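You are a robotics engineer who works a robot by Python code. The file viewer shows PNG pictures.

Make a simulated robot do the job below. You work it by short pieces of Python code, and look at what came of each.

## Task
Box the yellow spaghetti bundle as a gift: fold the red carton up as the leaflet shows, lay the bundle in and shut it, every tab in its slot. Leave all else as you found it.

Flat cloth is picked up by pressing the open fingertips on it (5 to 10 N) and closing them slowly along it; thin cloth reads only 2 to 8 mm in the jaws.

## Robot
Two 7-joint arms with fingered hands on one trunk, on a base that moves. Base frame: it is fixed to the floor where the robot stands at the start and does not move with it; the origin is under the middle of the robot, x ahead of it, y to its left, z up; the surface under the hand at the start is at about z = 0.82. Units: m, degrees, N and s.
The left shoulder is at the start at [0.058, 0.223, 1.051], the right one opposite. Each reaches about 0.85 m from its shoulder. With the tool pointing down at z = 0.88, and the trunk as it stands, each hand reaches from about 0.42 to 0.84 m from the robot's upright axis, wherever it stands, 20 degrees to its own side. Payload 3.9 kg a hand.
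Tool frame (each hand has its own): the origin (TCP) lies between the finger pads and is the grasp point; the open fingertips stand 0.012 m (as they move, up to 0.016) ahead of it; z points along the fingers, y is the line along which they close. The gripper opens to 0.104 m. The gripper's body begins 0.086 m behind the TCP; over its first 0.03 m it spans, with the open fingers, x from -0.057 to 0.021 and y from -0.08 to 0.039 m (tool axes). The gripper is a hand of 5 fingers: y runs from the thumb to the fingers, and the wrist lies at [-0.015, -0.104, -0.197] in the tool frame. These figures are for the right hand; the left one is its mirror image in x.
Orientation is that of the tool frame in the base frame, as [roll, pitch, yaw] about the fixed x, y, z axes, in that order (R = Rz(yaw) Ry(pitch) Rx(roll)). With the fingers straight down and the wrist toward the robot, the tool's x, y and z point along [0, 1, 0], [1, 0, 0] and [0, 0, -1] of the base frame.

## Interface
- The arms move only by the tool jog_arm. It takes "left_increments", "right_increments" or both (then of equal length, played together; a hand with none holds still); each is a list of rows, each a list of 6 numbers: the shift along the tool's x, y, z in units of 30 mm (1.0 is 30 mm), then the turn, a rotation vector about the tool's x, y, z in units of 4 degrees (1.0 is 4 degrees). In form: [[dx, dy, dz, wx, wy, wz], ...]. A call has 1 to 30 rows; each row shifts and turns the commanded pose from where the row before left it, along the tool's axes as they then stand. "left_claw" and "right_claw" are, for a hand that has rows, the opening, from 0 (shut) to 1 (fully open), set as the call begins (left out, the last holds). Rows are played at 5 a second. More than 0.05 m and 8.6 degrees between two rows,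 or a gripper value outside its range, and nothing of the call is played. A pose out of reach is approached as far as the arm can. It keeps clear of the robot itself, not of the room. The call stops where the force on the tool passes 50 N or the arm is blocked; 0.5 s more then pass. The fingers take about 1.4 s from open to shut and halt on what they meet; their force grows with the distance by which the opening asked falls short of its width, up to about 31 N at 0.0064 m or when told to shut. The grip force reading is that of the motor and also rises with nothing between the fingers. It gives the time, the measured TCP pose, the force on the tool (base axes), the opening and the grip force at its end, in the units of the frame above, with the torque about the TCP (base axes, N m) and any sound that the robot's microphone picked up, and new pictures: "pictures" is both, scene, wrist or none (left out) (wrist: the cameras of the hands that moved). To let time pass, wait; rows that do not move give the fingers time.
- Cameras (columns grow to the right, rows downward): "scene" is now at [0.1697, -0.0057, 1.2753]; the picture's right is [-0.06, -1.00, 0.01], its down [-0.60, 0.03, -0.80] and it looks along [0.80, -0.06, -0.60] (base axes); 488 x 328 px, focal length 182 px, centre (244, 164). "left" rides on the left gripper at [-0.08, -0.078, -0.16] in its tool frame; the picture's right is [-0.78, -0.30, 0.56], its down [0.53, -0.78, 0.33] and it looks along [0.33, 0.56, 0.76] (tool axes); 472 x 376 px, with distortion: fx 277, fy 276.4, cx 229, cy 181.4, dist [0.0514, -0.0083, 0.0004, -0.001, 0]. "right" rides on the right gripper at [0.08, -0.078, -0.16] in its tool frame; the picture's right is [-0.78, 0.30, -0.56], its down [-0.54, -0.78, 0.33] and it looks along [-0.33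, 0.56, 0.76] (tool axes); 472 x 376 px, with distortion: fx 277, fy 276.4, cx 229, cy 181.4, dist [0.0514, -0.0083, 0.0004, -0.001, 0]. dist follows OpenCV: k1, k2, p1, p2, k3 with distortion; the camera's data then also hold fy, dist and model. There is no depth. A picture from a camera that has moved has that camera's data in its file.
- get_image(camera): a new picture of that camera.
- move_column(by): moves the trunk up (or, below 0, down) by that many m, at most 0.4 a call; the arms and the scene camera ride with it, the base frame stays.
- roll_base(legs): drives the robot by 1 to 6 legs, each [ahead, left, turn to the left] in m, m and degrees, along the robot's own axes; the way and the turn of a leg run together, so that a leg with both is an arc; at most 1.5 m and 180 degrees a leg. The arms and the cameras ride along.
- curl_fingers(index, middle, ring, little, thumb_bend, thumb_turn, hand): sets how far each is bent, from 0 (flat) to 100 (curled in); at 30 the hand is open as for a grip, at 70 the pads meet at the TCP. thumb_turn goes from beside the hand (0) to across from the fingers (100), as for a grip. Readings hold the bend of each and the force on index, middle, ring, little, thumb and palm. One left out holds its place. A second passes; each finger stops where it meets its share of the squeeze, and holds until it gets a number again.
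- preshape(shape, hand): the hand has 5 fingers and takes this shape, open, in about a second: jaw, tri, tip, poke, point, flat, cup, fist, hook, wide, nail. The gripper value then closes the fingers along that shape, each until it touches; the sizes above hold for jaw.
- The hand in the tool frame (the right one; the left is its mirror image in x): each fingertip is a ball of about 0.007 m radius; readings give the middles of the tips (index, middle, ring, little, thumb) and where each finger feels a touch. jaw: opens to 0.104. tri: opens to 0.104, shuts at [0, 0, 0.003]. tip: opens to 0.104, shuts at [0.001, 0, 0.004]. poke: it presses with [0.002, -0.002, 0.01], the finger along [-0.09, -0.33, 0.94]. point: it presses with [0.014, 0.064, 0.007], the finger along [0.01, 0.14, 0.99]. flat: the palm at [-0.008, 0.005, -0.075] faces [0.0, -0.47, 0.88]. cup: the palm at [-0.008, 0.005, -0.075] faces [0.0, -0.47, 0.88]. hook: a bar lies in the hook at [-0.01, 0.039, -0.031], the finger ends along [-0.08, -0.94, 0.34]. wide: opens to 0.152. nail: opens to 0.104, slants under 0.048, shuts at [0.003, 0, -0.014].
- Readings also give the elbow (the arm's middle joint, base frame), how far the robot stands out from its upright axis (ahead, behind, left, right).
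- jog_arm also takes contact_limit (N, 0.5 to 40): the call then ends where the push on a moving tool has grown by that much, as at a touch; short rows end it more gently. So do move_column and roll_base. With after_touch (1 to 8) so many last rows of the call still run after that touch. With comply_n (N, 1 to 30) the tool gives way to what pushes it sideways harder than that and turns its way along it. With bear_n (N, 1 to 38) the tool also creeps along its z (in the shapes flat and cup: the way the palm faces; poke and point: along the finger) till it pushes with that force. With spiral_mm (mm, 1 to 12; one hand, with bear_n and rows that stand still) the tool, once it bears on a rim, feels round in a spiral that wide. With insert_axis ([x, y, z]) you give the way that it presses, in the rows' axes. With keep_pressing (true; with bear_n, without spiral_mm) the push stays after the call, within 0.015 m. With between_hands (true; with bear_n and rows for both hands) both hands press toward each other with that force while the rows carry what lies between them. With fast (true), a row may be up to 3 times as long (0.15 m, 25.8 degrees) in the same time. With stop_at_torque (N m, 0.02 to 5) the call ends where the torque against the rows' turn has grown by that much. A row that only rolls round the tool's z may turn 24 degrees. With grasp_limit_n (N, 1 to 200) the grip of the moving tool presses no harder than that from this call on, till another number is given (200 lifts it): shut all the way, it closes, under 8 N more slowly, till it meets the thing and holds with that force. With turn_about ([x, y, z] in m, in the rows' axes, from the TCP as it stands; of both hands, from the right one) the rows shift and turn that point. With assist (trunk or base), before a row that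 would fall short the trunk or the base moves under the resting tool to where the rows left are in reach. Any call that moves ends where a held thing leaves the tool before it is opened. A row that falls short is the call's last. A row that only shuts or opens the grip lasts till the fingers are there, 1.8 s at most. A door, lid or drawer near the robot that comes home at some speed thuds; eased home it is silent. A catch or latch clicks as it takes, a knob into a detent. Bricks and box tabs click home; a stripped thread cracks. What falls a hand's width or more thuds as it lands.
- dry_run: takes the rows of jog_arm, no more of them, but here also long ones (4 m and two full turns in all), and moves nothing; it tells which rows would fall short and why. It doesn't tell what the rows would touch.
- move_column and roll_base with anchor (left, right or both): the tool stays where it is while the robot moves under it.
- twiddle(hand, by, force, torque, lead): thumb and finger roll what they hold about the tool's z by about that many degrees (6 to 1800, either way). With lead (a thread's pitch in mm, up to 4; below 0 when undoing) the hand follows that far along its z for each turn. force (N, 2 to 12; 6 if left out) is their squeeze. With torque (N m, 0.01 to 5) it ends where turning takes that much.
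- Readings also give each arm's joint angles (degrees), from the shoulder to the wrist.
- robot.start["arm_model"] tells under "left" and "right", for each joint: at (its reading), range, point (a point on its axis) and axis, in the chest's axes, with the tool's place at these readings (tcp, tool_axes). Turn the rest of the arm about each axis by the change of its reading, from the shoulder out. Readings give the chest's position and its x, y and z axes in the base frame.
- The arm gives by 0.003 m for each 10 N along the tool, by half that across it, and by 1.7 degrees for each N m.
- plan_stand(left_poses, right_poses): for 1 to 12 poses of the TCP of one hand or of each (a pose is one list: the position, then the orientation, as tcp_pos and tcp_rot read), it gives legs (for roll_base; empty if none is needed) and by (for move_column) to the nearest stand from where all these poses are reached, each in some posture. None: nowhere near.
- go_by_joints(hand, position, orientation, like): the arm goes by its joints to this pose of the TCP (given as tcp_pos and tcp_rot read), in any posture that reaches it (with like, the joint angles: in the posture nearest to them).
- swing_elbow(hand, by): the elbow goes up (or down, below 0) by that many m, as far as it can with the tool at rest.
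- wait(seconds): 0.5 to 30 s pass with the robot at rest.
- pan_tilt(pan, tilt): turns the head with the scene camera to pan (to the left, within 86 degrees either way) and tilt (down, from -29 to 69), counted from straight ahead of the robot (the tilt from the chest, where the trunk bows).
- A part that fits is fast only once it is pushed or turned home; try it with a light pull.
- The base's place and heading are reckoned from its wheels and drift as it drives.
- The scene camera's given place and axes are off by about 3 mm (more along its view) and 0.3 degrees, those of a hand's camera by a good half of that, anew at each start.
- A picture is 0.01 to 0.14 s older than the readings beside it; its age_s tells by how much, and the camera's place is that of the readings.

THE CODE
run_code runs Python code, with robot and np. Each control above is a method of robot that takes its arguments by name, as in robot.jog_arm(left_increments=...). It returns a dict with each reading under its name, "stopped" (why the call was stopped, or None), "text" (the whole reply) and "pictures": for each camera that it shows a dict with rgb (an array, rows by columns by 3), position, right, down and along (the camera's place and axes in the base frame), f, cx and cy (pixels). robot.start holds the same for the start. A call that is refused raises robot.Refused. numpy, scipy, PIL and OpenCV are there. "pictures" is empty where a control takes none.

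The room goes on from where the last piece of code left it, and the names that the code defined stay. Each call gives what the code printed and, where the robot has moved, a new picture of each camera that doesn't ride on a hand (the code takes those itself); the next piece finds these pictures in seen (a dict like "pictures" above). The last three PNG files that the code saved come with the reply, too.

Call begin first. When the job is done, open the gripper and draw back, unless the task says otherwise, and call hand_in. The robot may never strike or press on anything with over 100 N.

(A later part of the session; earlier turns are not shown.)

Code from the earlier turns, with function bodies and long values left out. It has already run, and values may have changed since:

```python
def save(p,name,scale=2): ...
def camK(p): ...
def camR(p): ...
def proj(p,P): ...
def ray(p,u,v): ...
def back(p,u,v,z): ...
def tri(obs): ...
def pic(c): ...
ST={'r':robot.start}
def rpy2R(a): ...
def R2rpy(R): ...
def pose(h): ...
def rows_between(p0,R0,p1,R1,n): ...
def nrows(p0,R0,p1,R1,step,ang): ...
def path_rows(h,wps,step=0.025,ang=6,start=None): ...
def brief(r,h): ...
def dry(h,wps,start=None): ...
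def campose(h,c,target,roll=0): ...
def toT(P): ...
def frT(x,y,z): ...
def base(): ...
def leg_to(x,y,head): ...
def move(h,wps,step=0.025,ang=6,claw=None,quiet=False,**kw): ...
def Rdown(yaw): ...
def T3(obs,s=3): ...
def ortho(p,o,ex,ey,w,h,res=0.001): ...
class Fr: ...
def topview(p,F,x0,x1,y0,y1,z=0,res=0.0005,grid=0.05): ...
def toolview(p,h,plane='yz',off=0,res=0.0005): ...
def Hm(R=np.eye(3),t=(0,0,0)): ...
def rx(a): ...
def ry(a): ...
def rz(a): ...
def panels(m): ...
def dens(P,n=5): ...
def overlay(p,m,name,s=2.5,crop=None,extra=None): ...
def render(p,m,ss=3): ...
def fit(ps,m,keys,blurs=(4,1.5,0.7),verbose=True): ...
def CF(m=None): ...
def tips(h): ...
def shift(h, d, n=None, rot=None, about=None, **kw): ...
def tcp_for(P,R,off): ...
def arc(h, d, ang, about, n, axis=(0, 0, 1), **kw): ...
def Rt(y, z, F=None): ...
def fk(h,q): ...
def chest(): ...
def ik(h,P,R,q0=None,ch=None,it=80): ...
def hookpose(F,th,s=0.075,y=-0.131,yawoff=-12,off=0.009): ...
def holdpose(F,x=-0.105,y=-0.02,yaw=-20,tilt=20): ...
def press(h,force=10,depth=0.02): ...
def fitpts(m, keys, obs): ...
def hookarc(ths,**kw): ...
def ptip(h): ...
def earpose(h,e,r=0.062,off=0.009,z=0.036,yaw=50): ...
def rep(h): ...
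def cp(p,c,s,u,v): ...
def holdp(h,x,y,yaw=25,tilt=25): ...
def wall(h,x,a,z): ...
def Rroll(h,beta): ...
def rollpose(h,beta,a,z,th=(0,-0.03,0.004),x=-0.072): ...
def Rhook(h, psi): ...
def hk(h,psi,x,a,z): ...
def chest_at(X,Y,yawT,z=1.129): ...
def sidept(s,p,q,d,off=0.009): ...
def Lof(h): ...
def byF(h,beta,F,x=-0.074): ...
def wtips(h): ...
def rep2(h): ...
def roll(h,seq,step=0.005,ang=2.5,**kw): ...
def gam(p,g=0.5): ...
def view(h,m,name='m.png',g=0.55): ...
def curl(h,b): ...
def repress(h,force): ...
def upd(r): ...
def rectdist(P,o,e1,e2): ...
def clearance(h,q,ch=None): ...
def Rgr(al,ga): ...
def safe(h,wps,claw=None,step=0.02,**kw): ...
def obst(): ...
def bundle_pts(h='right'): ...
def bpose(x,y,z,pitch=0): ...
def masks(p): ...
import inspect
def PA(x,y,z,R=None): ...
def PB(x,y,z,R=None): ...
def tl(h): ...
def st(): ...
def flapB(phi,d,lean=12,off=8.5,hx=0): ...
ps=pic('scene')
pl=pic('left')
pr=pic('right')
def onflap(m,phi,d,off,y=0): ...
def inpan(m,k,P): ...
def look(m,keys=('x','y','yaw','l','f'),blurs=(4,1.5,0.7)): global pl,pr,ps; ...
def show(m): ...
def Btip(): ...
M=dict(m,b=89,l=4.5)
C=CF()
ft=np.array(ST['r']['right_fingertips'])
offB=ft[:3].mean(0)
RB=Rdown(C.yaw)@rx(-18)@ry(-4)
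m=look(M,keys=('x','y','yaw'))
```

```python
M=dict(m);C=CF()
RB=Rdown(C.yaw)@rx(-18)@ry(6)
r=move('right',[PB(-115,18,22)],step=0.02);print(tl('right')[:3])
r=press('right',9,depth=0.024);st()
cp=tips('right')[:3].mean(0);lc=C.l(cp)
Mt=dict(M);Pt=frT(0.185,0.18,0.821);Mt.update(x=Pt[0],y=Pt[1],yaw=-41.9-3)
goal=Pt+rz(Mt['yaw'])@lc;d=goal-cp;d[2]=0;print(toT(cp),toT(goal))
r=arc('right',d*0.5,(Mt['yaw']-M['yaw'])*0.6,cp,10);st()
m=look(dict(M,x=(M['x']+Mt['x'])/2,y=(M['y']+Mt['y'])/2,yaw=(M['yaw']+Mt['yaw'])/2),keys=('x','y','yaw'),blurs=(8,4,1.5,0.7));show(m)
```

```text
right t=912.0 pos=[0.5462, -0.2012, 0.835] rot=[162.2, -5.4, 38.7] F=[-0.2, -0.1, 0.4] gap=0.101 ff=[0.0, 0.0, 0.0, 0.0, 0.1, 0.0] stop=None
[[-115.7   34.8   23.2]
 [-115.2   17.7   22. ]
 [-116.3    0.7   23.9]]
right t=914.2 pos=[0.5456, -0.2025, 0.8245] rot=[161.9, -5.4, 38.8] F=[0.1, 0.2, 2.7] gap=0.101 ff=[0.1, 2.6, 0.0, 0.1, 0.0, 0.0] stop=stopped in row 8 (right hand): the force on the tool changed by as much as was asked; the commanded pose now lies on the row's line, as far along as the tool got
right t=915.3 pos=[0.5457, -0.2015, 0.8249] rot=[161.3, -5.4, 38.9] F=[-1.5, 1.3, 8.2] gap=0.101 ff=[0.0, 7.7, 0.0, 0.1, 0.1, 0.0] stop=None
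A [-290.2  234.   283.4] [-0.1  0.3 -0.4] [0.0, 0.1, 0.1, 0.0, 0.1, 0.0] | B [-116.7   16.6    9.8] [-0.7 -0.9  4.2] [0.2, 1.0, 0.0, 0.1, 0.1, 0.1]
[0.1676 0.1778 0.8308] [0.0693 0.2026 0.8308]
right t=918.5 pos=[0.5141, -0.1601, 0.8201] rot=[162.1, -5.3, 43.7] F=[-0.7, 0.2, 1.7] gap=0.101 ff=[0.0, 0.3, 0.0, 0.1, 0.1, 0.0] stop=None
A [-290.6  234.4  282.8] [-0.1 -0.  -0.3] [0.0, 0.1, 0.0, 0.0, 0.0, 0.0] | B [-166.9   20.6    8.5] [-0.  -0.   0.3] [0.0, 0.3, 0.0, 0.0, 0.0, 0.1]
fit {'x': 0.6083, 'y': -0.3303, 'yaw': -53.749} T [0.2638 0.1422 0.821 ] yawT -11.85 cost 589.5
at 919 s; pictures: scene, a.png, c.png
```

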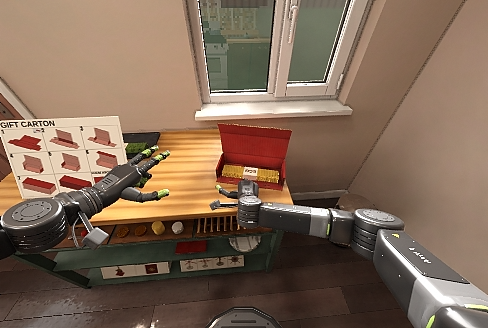

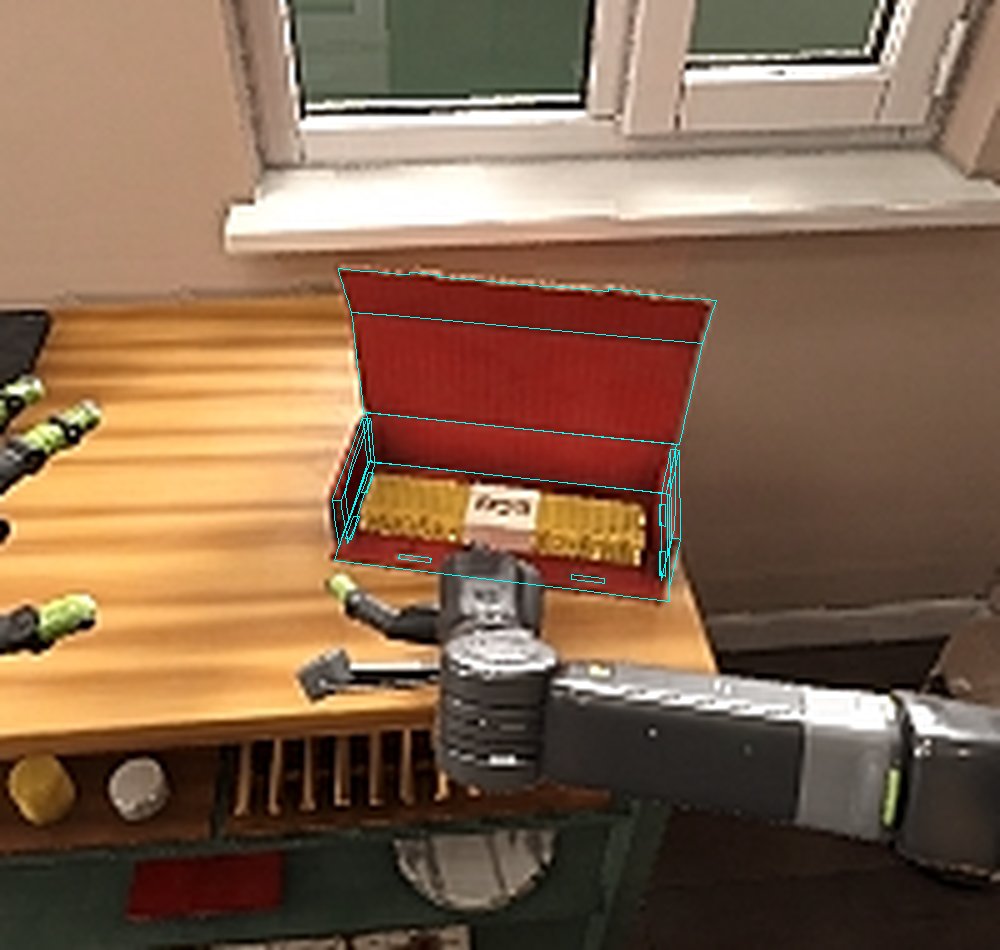

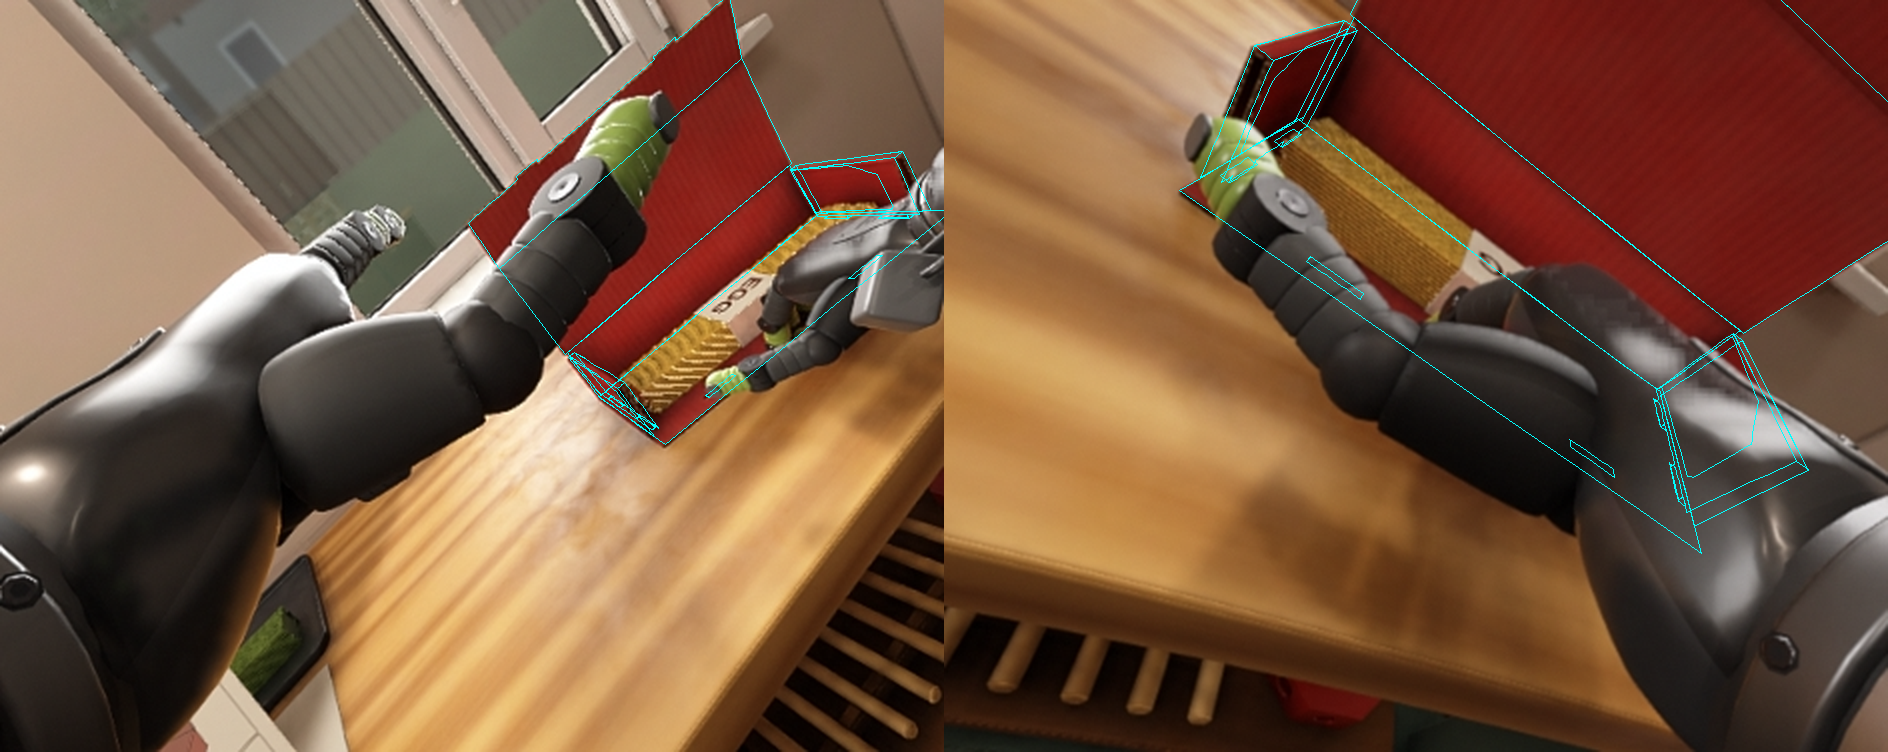

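```python
M=dict(m);C=CF()
r=shift('right',[0,0,0.05],n=4)
r=shift('right',C.R@[-0.03,0,0],n=2)
for i in range(2): r=upd(robot.curl_fingers(index=24,middle=24,ring=24,little=5,hand='right'))
ft=np.array(ST['r']['right_fingertips']);print(ft);offB=ft[:3].mean(0)
best=min(((np.ptp((Rdown(C.yaw)@rx(-12)@ry(a)@ft[:3].T)[2]),a) for a in range(-10,15)));print(best)
RB=Rdown(C.yaw)@rx(-12)@ry(best[1])
r=move('right',[PB(-113,22,45),PB(-113,22,18)],step=0.02);print(tl('right'))
r=shift('right',[0,0,-0.016],n=8,contact_limit=3)
r=upd(robot.jog_arm(right_increments=[[0]*6]*6,bear_n=10));print(brief(r,'right'),r['right_touch']);print(tl('right'))
```

```text
right t=920.3 pos=[0.5142, -0.1603, 0.8707] rot=[161.9, -5.4, 43.6] F=[1.9, 0.2, -0.4] gap=0.101 ff=[0.0, 0.0, 0.0, 0.1, 0.0, 0.0] stop=None
right t=921.2 pos=[0.4969, -0.1365, 0.8699] rot=[161.9, -5.3, 43.6] F=[1.1, -0.2, 0.7] gap=0.101 ff=[0.0, 0.1, 0.1, 0.1, 0.0, 0.0] stop=None
[[ 0.0073  0.0663 -0.0012]
 [-0.0116  0.0694  0.0021]
 [-0.0282  0.0684 -0.0018]
 [-0.0503  0.0731 -0.0334]
 [ 0.0934  0.0111 -0.0664]]
(np.float64(0.003226581133754852), 2)
right t=925.0 pos=[0.5281, -0.1664, 0.8247] rot=[168.0, -2.3, 37.0] F=[0.1, -1.1, -0.2] gap=0.1066 ff=[0.0, 0.0, 0.1, 0.0, 0.0, 0.1] stop=None
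[[-115.1   39.7   18.9]
 [-111.1   21.    15.6]
 [-112.7    4.3   18.5]
 [-114.4  -19.1   49.5]
 [-183.8  122.8   74.7]]
right t=926.8 pos=[0.527, -0.1666, 0.8172] rot=[167.7, -2.3, 36.9] F=[0.5, -0.4, 1.9] gap=0.1066 ff=[0.0, 2.3, 0.0, 0.1, 0.1, 0.1] stop=stopped in row 7 (right hand): the force on the tool changed by as much as was asked; the commanded pose now lies on the row's line, as far along as the tool got
right t=928.6 pos=[0.5289, -0.1673, 0.8134] rot=[166.9, -2.2, 36.8] F=[-2.4, 1.4, 6.0] gap=0.1066 ff=[0.1, 6.3, 0.1, 0.0, 0.1, 0.0] stop=None [None, [-0.0136, 0.0745, 0.0066], None, None, None]
[[-114.2   39.6    8.9]
 [-108.6   22.3    8.1]
 [-111.9    4.1    8.6]
 [-114.3  -19.2   39.5]
 [-183.5  123.    63.1]]
at 929 s; pictures: scene
```

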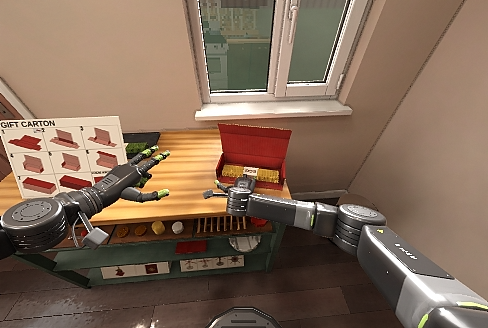

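```python
r=upd(robot.jog_arm(right_increments=[[0]*6]*4,bear_n=11));print(brief(r,'right'))
cp=tips('right')[:3].mean(0);lc=C.l(cp)
goal=Pt+rz(Mt['yaw'])@lc;d=goal-cp;d[2]=0;print(toT(cp),toT(goal))
r=arc('right',d*0.5,(Mt['yaw']-M['yaw'])*0.6,cp,12,bear_n=11);st()
m=look(dict(M,x=(M['x']+Mt['x'])/2,y=(M['y']+Mt['y'])/2,yaw=(M['yaw']+Mt['yaw'])/2),keys=('x','y','yaw'),blurs=(8,4,1.5,0.7));show(m)
print(inpan(m,'base',tips('right')[:3]).round(1))
```

```text
right t=929.9 pos=[0.529, -0.1676, 0.8137] rot=[166.9, -2.2, 36.7] F=[-2.8, 0.0, 6.4] gap=0.1066 ff=[0.5, 5.7, 0.2, 0.1, 0.0, 0.0] stop=None
[0.1589 0.1863 0.8301] [0.0746 0.2074 0.8301]
right t=932.9 pos=[0.5038, -0.1387, 0.8102] rot=[165.7, -2.4, 41.8] F=[1.2, -2.8, 12.6] gap=0.108 ff=[0.5, 12.0, 0.0, 0.1, 0.0, 0.0] stop=None
A [-279.5  229.8  283.4] [ 0.  -0.1  0.2] [0.0, 0.0, 0.1, 0.0, 0.1, 0.0] | B [-147.    24.8    7.2] [ 3.7 -0.6 12.8] [2.4, 9.5, 1.7, 0.1, 0.1, 0.0]
fit {'x': 0.6015, 'y': -0.3028, 'yaw': -50.5808} T [0.2403 0.1582 0.821 ] yawT -8.68 cost 1049.6
[[-123.1   37.8    7. ]
 [-115.4   21.2    6.9]
 [-120.9    2.9    7.7]]
at 933 s; pictures: scene, a.png, c.png
```

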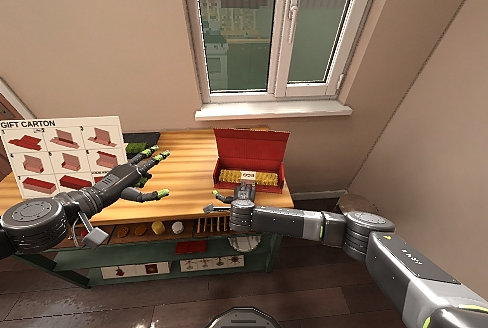

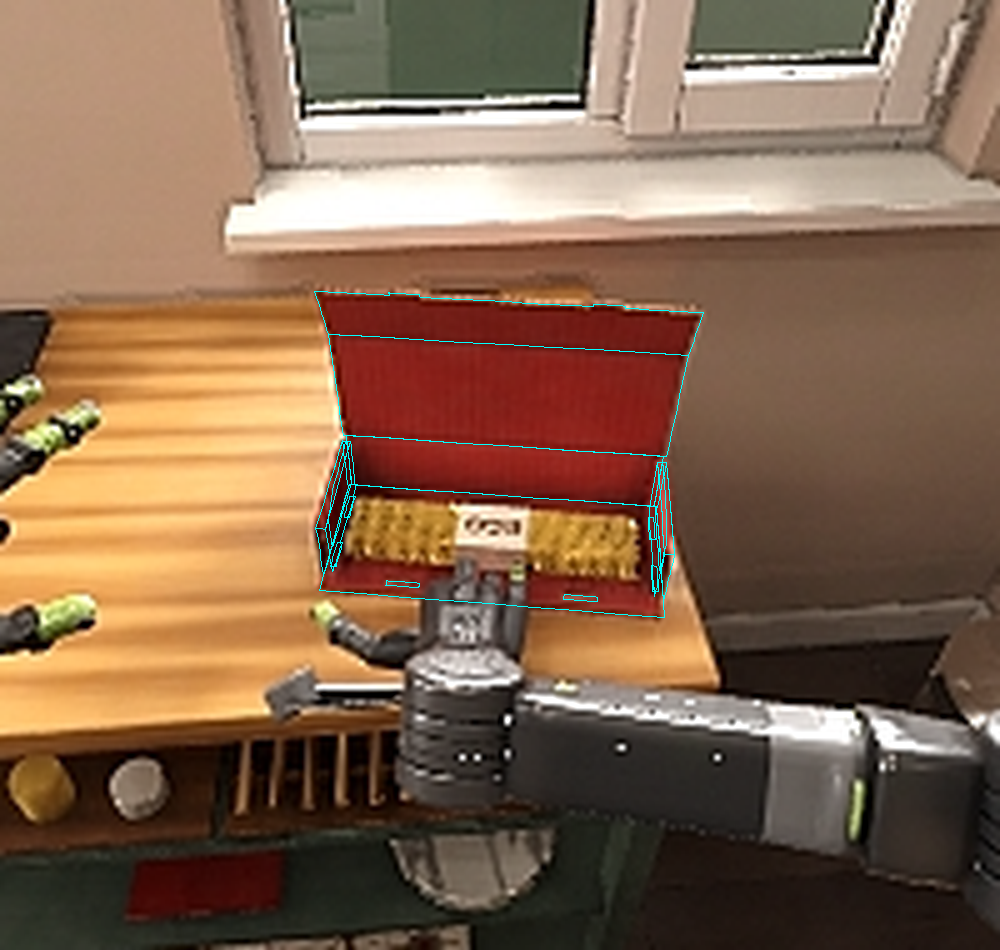

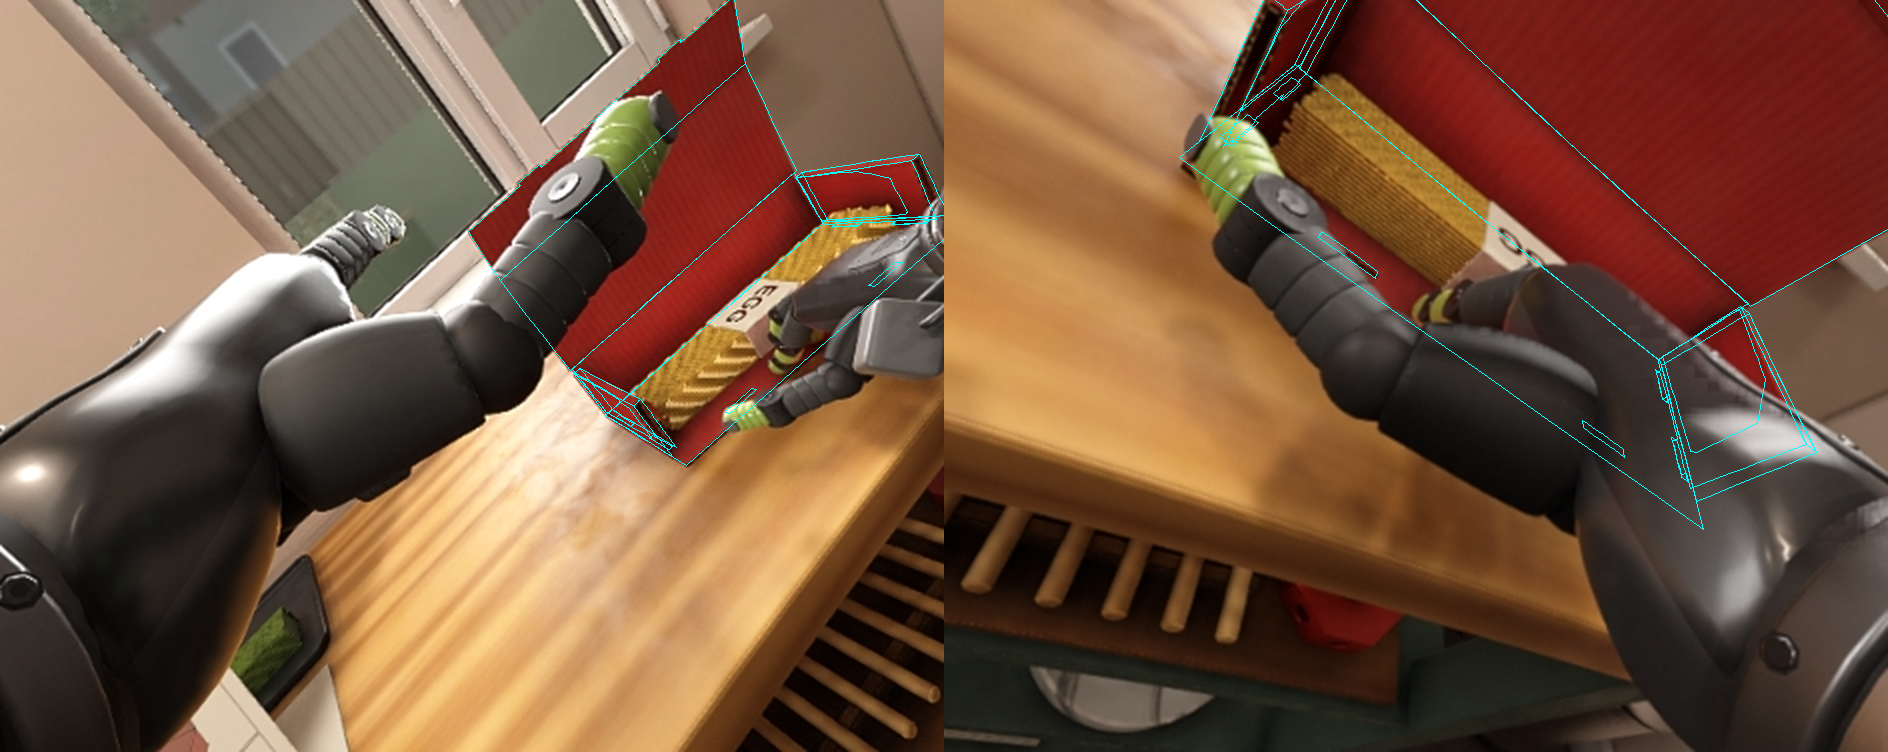

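```python
M=dict(m);C=CF()
cp=tips('right')[:3].mean(0);lc=C.l(cp)
goal=Pt+rz(Mt['yaw'])@lc;d=goal-cp;d[2]=0;print(toT(cp),toT(goal))
r=arc('right',d*1.05,(Mt['yaw']-M['yaw'])*1.2,cp,16,bear_n=13);st()
r=shift('right',[0,0,0.03],n=4)
r=shift('right',C.R@[-0.04,-0.03,0.10],n=6)
m=look(Mt,keys=('x','y','yaw','l','f'),blurs=(8,4,1.5,0.7));show(m)
```

```text
[0.125  0.1967 0.8282] [0.0664 0.2069 0.8282]
right t=937.1 pos=[0.4595, -0.0966, 0.8081] rot=[165.2, -2.3, 48.8] F=[3.2, -4.9, 16.8] gap=0.1066 ff=[1.3, 10.0, 6.7, 0.1, 0.1, 0.1] stop=None
A [-241.5  232.8  283.8] [-0.   0.1  0. ] [0.1, 0.0, 0.1, 0.0, 0.0, 0.0] | B [-179.8   22.1    7.1] [ 4.2 -0.2 18.4] [1.3, 10.1, 6.5, 0.0, 0.0, 0.1]
right t=939.5 pos=[0.4581, -0.0935, 0.8263] rot=[168.1, -2.4, 48.8] F=[0.0, 0.1, -0.6] gap=0.1062 ff=[0.1, 0.0, 0.0, 0.0, 0.0, 0.1] stop=None
right t=941.2 pos=[0.4087, -0.082, 0.9271] rot=[168.1, -2.4, 48.8] F=[0.4, 0.9, 0.4] gap=0.1062 ff=[0.1, 0.0, 0.0, 0.0, 0.0, 0.0] stop=None
fit {'x': 0.5788, 'y': -0.2548, 'yaw': -45.3606, 'l': 1.1337, 'f': 27.821} T [0.1914 0.1787 0.821 ] yawT -3.46 cost 1335.3
at 941 s; pictures: scene, a.png, c.png
```

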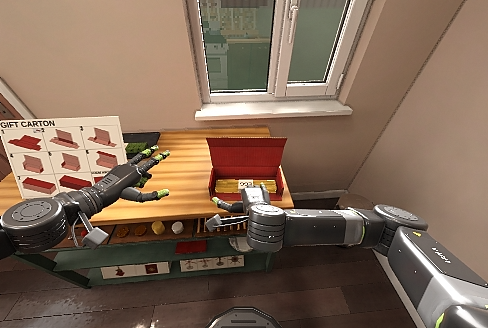

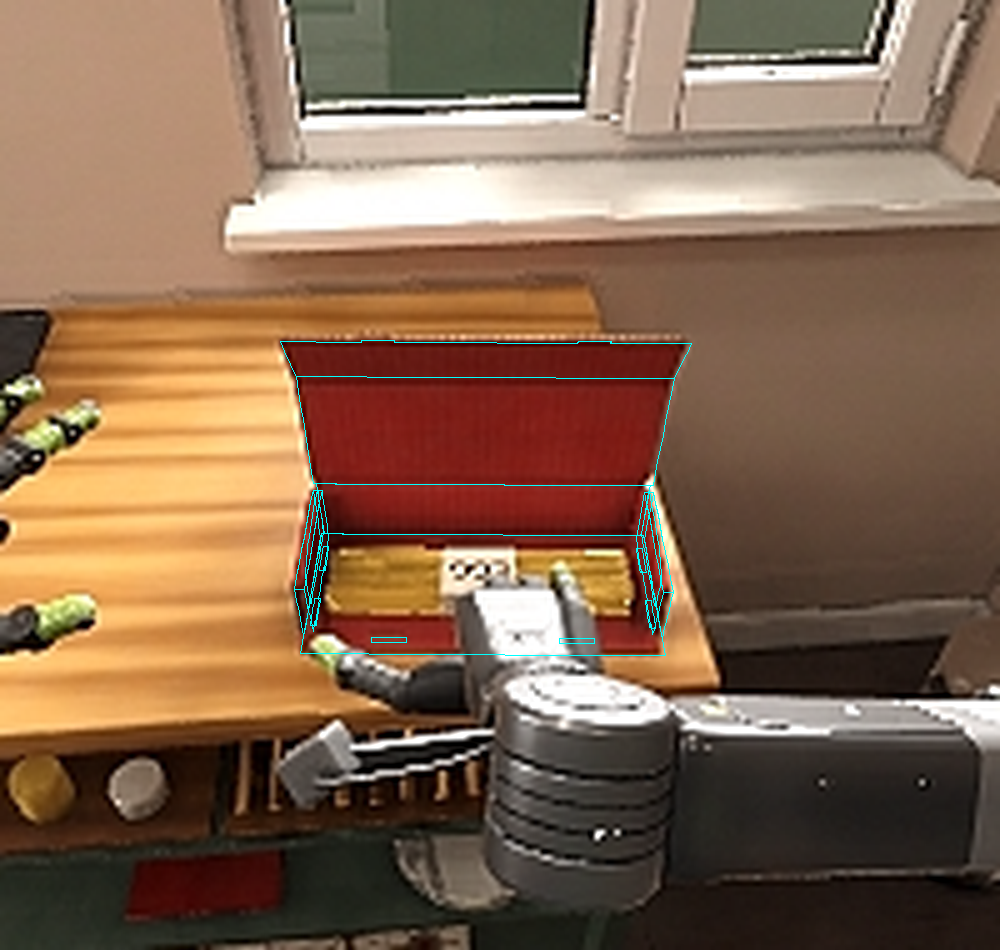

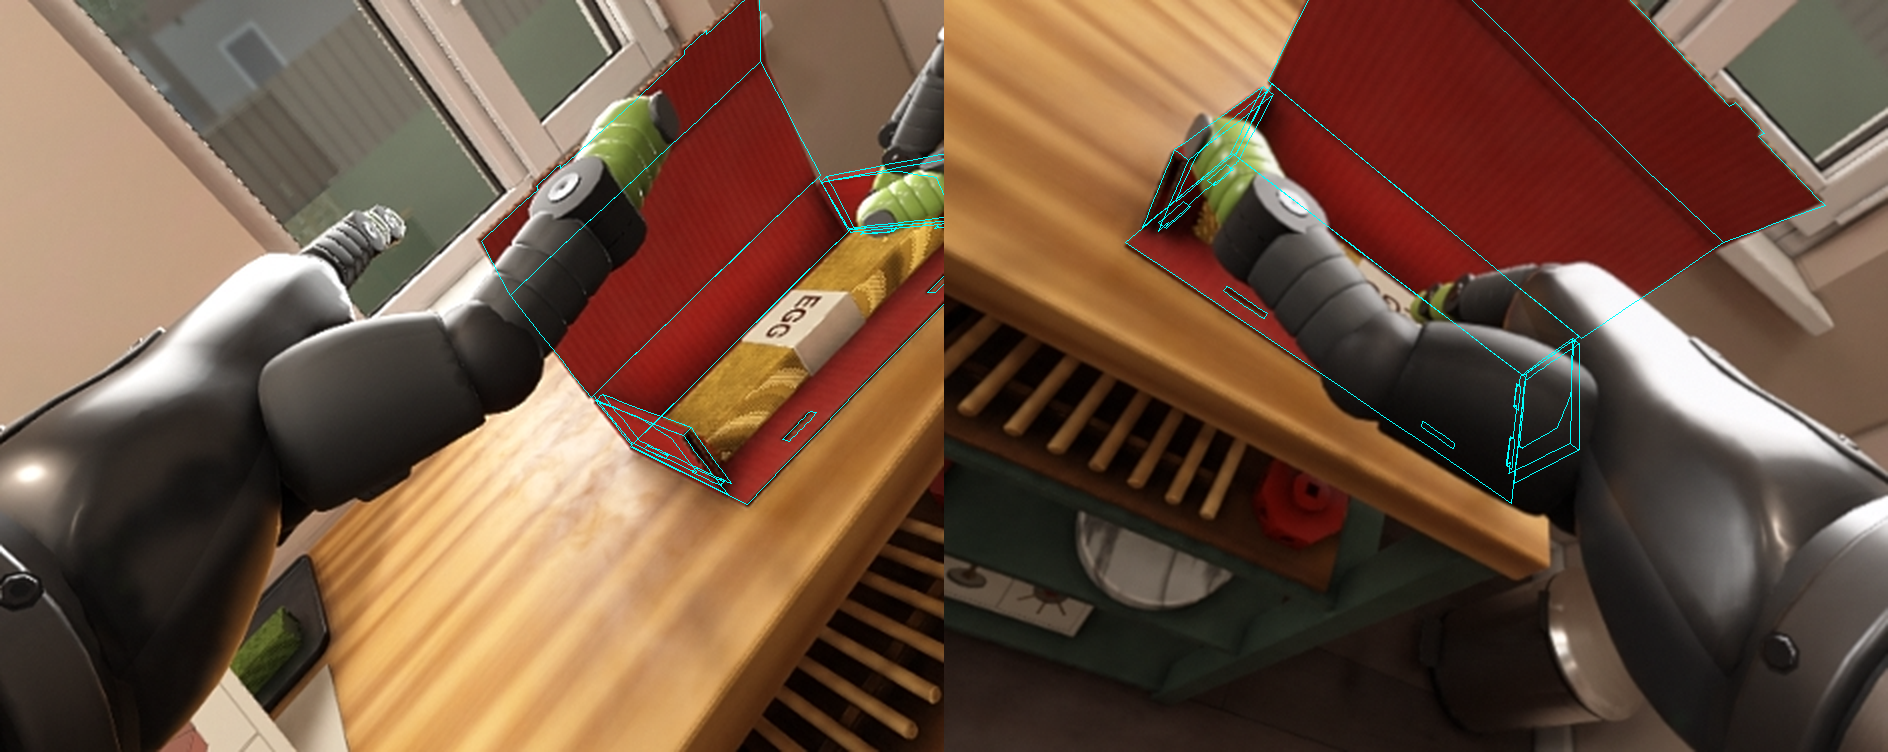

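```python
m=fit([ps,pl,pr],dict(m,l=4,f=20),['x','y','z','yaw','b','l','f'])
M=dict(m,z=0.821);C=CF()
r=upd(robot.preshape(shape='jaw',hand='left'))
for tilt in (0,15,25):
    RP=Rt([1,0,0],[0,-np.cos(np.radians(tilt)),-np.sin(np.radians(tilt))])
    w1=(C.w(-0.10,0.20,0.19),Rt([0.87,0.5,0],[0.5,-0.87,-0.3]));w2=(C.w(-0.005,0.175,0.15),RP);w3=(C.w(-0.005,0.113,0.15),RP)
    print(tilt,dry('left',[w1,w2,w3]).split('\n')[0])
    q=None
    for w in (w1,w2,w3):
        q,e,el,mg=ik('left',*w,q0=q);print(np.round(q),round(e,4),toT(el).round(2),round(mg),clearance('left',q))
print(ST['r']['left_joint angles'])
```

```text
fit {'x': 0.5811, 'y': -0.2567, 'z': 0.8175, 'yaw': -45.2522, 'b': 87.8965, 'l': 6.1769, 'f': 15.8532} T [0.1944 0.1789 0.8175] yawT -3.35 cost 1299.2
0 every row is in reach
[ 15.  42. -17. 114.  34. -34.  92.] 0.0 [-0.32  0.65  0.96] 30 {'leaf': (0.192, 'hand'), 'lid': (0.149, 'hand'), 'table': (0.163, 'hand')}
[  70.   37. -102.   50.   33.   47.  139.] 0.0 [-0.15  0.62  1.1 ] 33 {'leaf': (0.067, 'wrist'), 'lid': (0.091, 'hand'), 'table': (0.071, 'wrist')}
[  70.   34. -100.   56.   36.   39.  133.] 0.0 [-0.14  0.6   1.1 ] 39 {'leaf': (0.114, 'wrist'), 'lid': (0.029, 'hand'), 'table': (0.072, 'wrist')}
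15 every row is in reach
[ 15.  42. -17. 114.  34. -34.  92.] 0.0 [-0.32  0.65  0.96] 30 {'leaf': (0.192, 'hand'), 'lid': (0.149, 'hand'), 'table': (0.163, 'hand')}
[  80.   41. -110.   60.   27.   36.  139.] 0.0 [-0.15  0.63  1.15] 33 {'leaf': (0.093, 'wrist'), 'lid': (0.091, 'hand'), 'table': (0.12, 'hand')}
[  80.   37. -110.   64.   32.   28.  134.] 0.0 [-0.14  0.61  1.14] 37 {'leaf': (0.136, 'wrist'), 'lid': (0.03, 'hand'), 'table': (0.12, 'hand')}
25 every row is in reach
[ 15.  42. -17. 114.  34. -34.  92.] 0.0 [-0.32  0.65  0.96] 30 {'leaf': (0.192, 'hand'), 'lid': (0.149, 'hand'), 'table': (0.163, 'hand')}
[  88.   41. -119.   65.   23.   28.  141.] 0.0 [-0.15  0.64  1.18] 28 {'leaf': (0.114, 'wrist'), 'lid': (0.088, 'hand'), 'table': (0.138, 'hand')}
[  89.   36. -119.   69.   31.   21.  135.] 0.0 [-0.13  0.61  1.18] 28 {'leaf': (0.157, 'wrist'), 'lid': (0.027, 'hand'), 'table': (0.138, 'hand')}
[4.4, 97.9, -24.7, 137.6, -14.5, -18.9, 100.1]
at 942 s; pictures: scene
```

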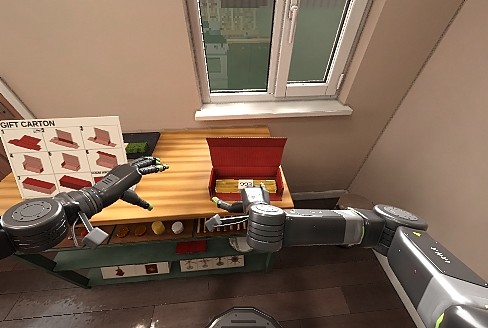

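```python
RB=Rdown(C.yaw)@rx(-10)
r=move('right',[(C.w(-0.17,-0.04,0.28),RB)],step=0.025)
r=upd(robot.preshape(shape='jaw',hand='right'))
tilt=6
RP=Rt([1,0,0.06],[0,-np.cos(np.radians(tilt)),-np.sin(np.radians(tilt))])
w1=(C.w(-0.10,0.21,0.19),Rt([0.87,0.5,0],[0.5,-0.87,-0.3]));w15=(C.w(-0.05,0.19,0.16),Rt([0.97,0.25,0],[0.25,-0.97,-0.2]));w2=(C.w(-0.004,0.175,0.145),RP)
r=safe('left',[w1,w15,w2],claw=1.0)
print(tl('left'),ST['r']['left_joint angles'])
m=look(M,keys=('x','y','yaw','l','f'));show(m)
```

```text
right t=944.2 pos=[0.4317, -0.1643, 1.1005] rot=[170.1, -0.3, 45.0] F=[-0.3, 0.0, 0.2] gap=0.1062 ff=[0.1, 0.0, 0.0, 0.0, 0.1, 0.0] stop=None
T [0.1084 0.3937 1.0098] el [-0.32  0.67  0.98] F [0.5, -0.2, -0.6] [0.1, 0.1, 0.0, 0.0, 0.1, 0.0] {'leaf': (0.185, 'hand'), 'lid': (0.157, 'hand'), 'table': (0.163, 'hand')} None
T [0.1538 0.3704 0.9819] el [-0.28  0.63  0.97] F [-0.5, -0.1, -0.6] [0.0, 0.0, 0.0, 0.1, 0.1, 0.0] {'leaf': (0.147, 'hand'), 'lid': (0.114, 'hand'), 'table': (0.122, 'wrist')} None
T [0.2004 0.355  0.9646] el [-0.2   0.55  0.98] F [-0.4, 0.8, 0.6] [0.0, 0.1, 0.0, 0.1, 0.0, 0.0] {'leaf': (0.066, 'wrist'), 'lid': (0.093, 'hand'), 'table': (0.076, 'wrist')} None
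[[ 53.7 172.3 153.6]
 [ 55.  172.8 136. ]
 [ 56.  179.1 120.2]
 [ 55.4 199.  106.5]
 [-62.5 175.  140. ]] [41.8, 22.2, -14.8, 52.2, 112.7, -56.1, -4.5]
fit {'x': 0.5794, 'y': -0.2554, 'yaw': -45.2919, 'l': 5.247, 'f': 21.4593} T [0.1922 0.1786 0.821 ] yawT -3.39 cost 512.3
at 952 s; pictures: scene, a.png, c.png
```

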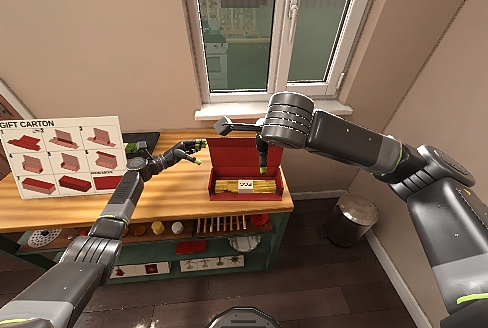

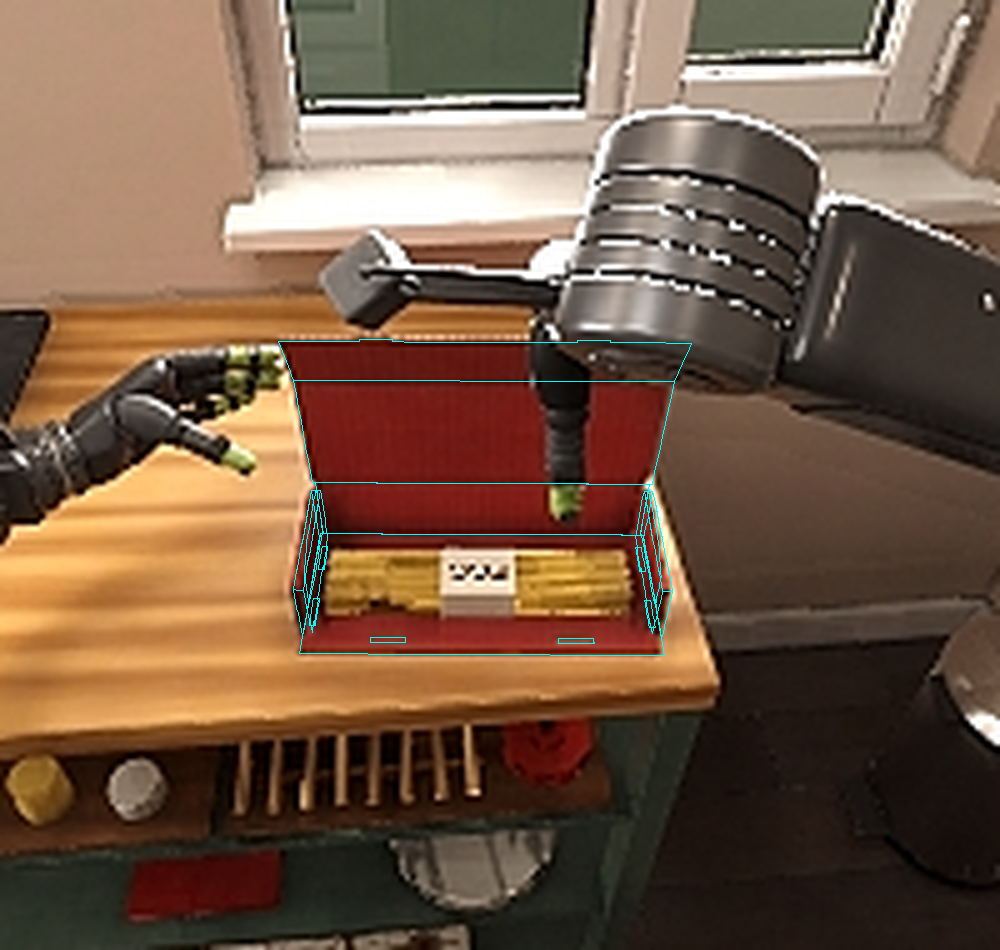

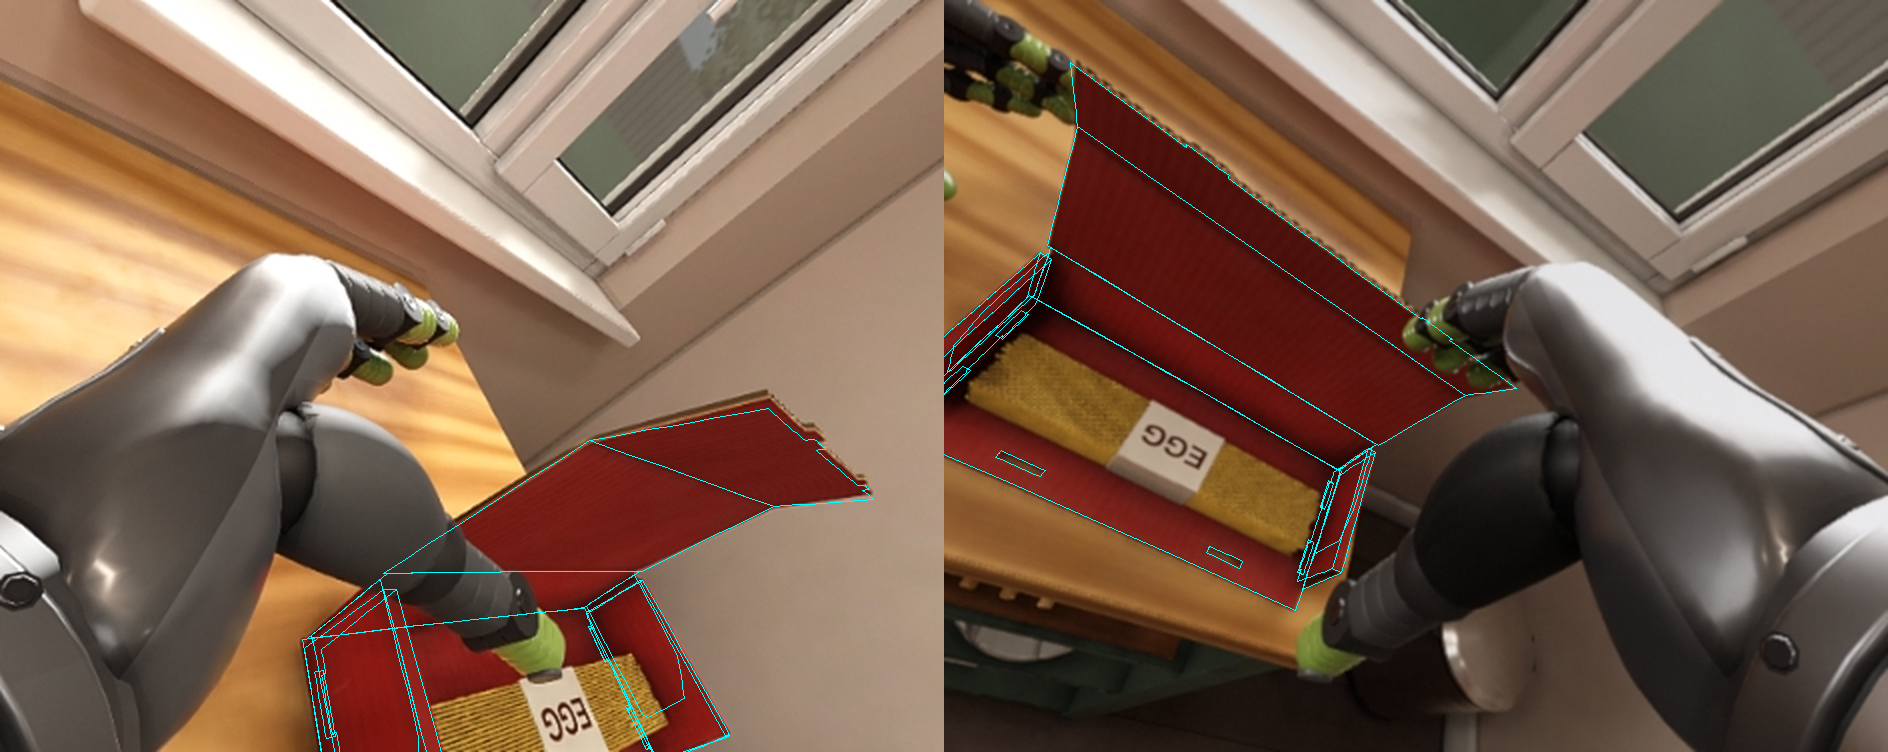

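```python
M=dict(m);C=CF()
Lf=panels(M)['lid'][1];gp=(Lf@np.array([79,116,0,1]))[:3]/1000;print(C.l(gp))
r=move('left',[(gp,RP)],step=0.012,claw=0.6)
r=upd(robot.jog_arm(left_increments=[[0]*6]*3,left_claw=0.2));print(brief(r,'left'))
print(inpan(M,'lid',tips('left')).round(1))
r=upd(robot.jog_arm(left_increments=[[0]*6]*6,left_claw=0.0,grasp_limit_n=40));print(brief(r,'left'))
st();print(inpan(M,'lid',tips('left')).round(1))
m=look(M,keys=('x','y','yaw','l','f'));show(m)
```

```text
[-0.0021  0.116   0.1398]
left t=954.8 pos=[0.6617, -0.172, 0.9622] rot=[147.2, 83.2, 11.7] F=[0.0, 0.1, 0.3] gap=0.0633 ff=[0.0, 0.0, 0.1, 0.0, 0.0, 0.0] stop=None
left t=956.3 pos=[0.6615, -0.1717, 0.9607] rot=[147.2, 83.2, 11.7] F=[-0.3, 0.3, 0.8] gap=0.0202 ff=[0.1, 0.0, 0.0, 0.0, 0.0, 0.0] stop=None
[[ 83.9 112.5 -17.3]
 [ 67.4 114.5 -17.4]
 [ 52.3 120.  -19. ]
 [ 37.  133.7 -20.5]
 [ 78.3 114.3  17.2]]
left t=958.3 pos=[0.6618, -0.1722, 0.9605] rot=[150.0, 83.3, 14.3] F=[-0.2, -1.3, 0.1] gap=0.0001 ff=[15.7, 7.1, 4.7, 1.6, 28.2, 0.0] stop=None
A [  4.8 116.2 129.2] [ 1.2 -0.5 -0.1] [15.7, 7.1, 4.7, 1.5, 28.2, 0.0] | B [-108.7  -51.1  286.6] [ 0.2 -0.1 -0. ] [0.0, 0.0, 0.0, 0.1, 0.0, 0.0]
[[ 84.8 112.7  -6.8]
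 [ 67.9 115.   -6.9]
 [ 51.3 119.8  -5.9]
 [ 37.3 133.8  -4.6]
 [ 78.8 115.4   4.8]]
fit {'x': 0.5788, 'y': -0.2539, 'yaw': -44.6893, 'l': 1.9007, 'f': 19.5783} T [0.1908 0.1794 0.821 ] yawT -2.79 cost 668.2
at 959 s; pictures: scene, a.png, c.png
```

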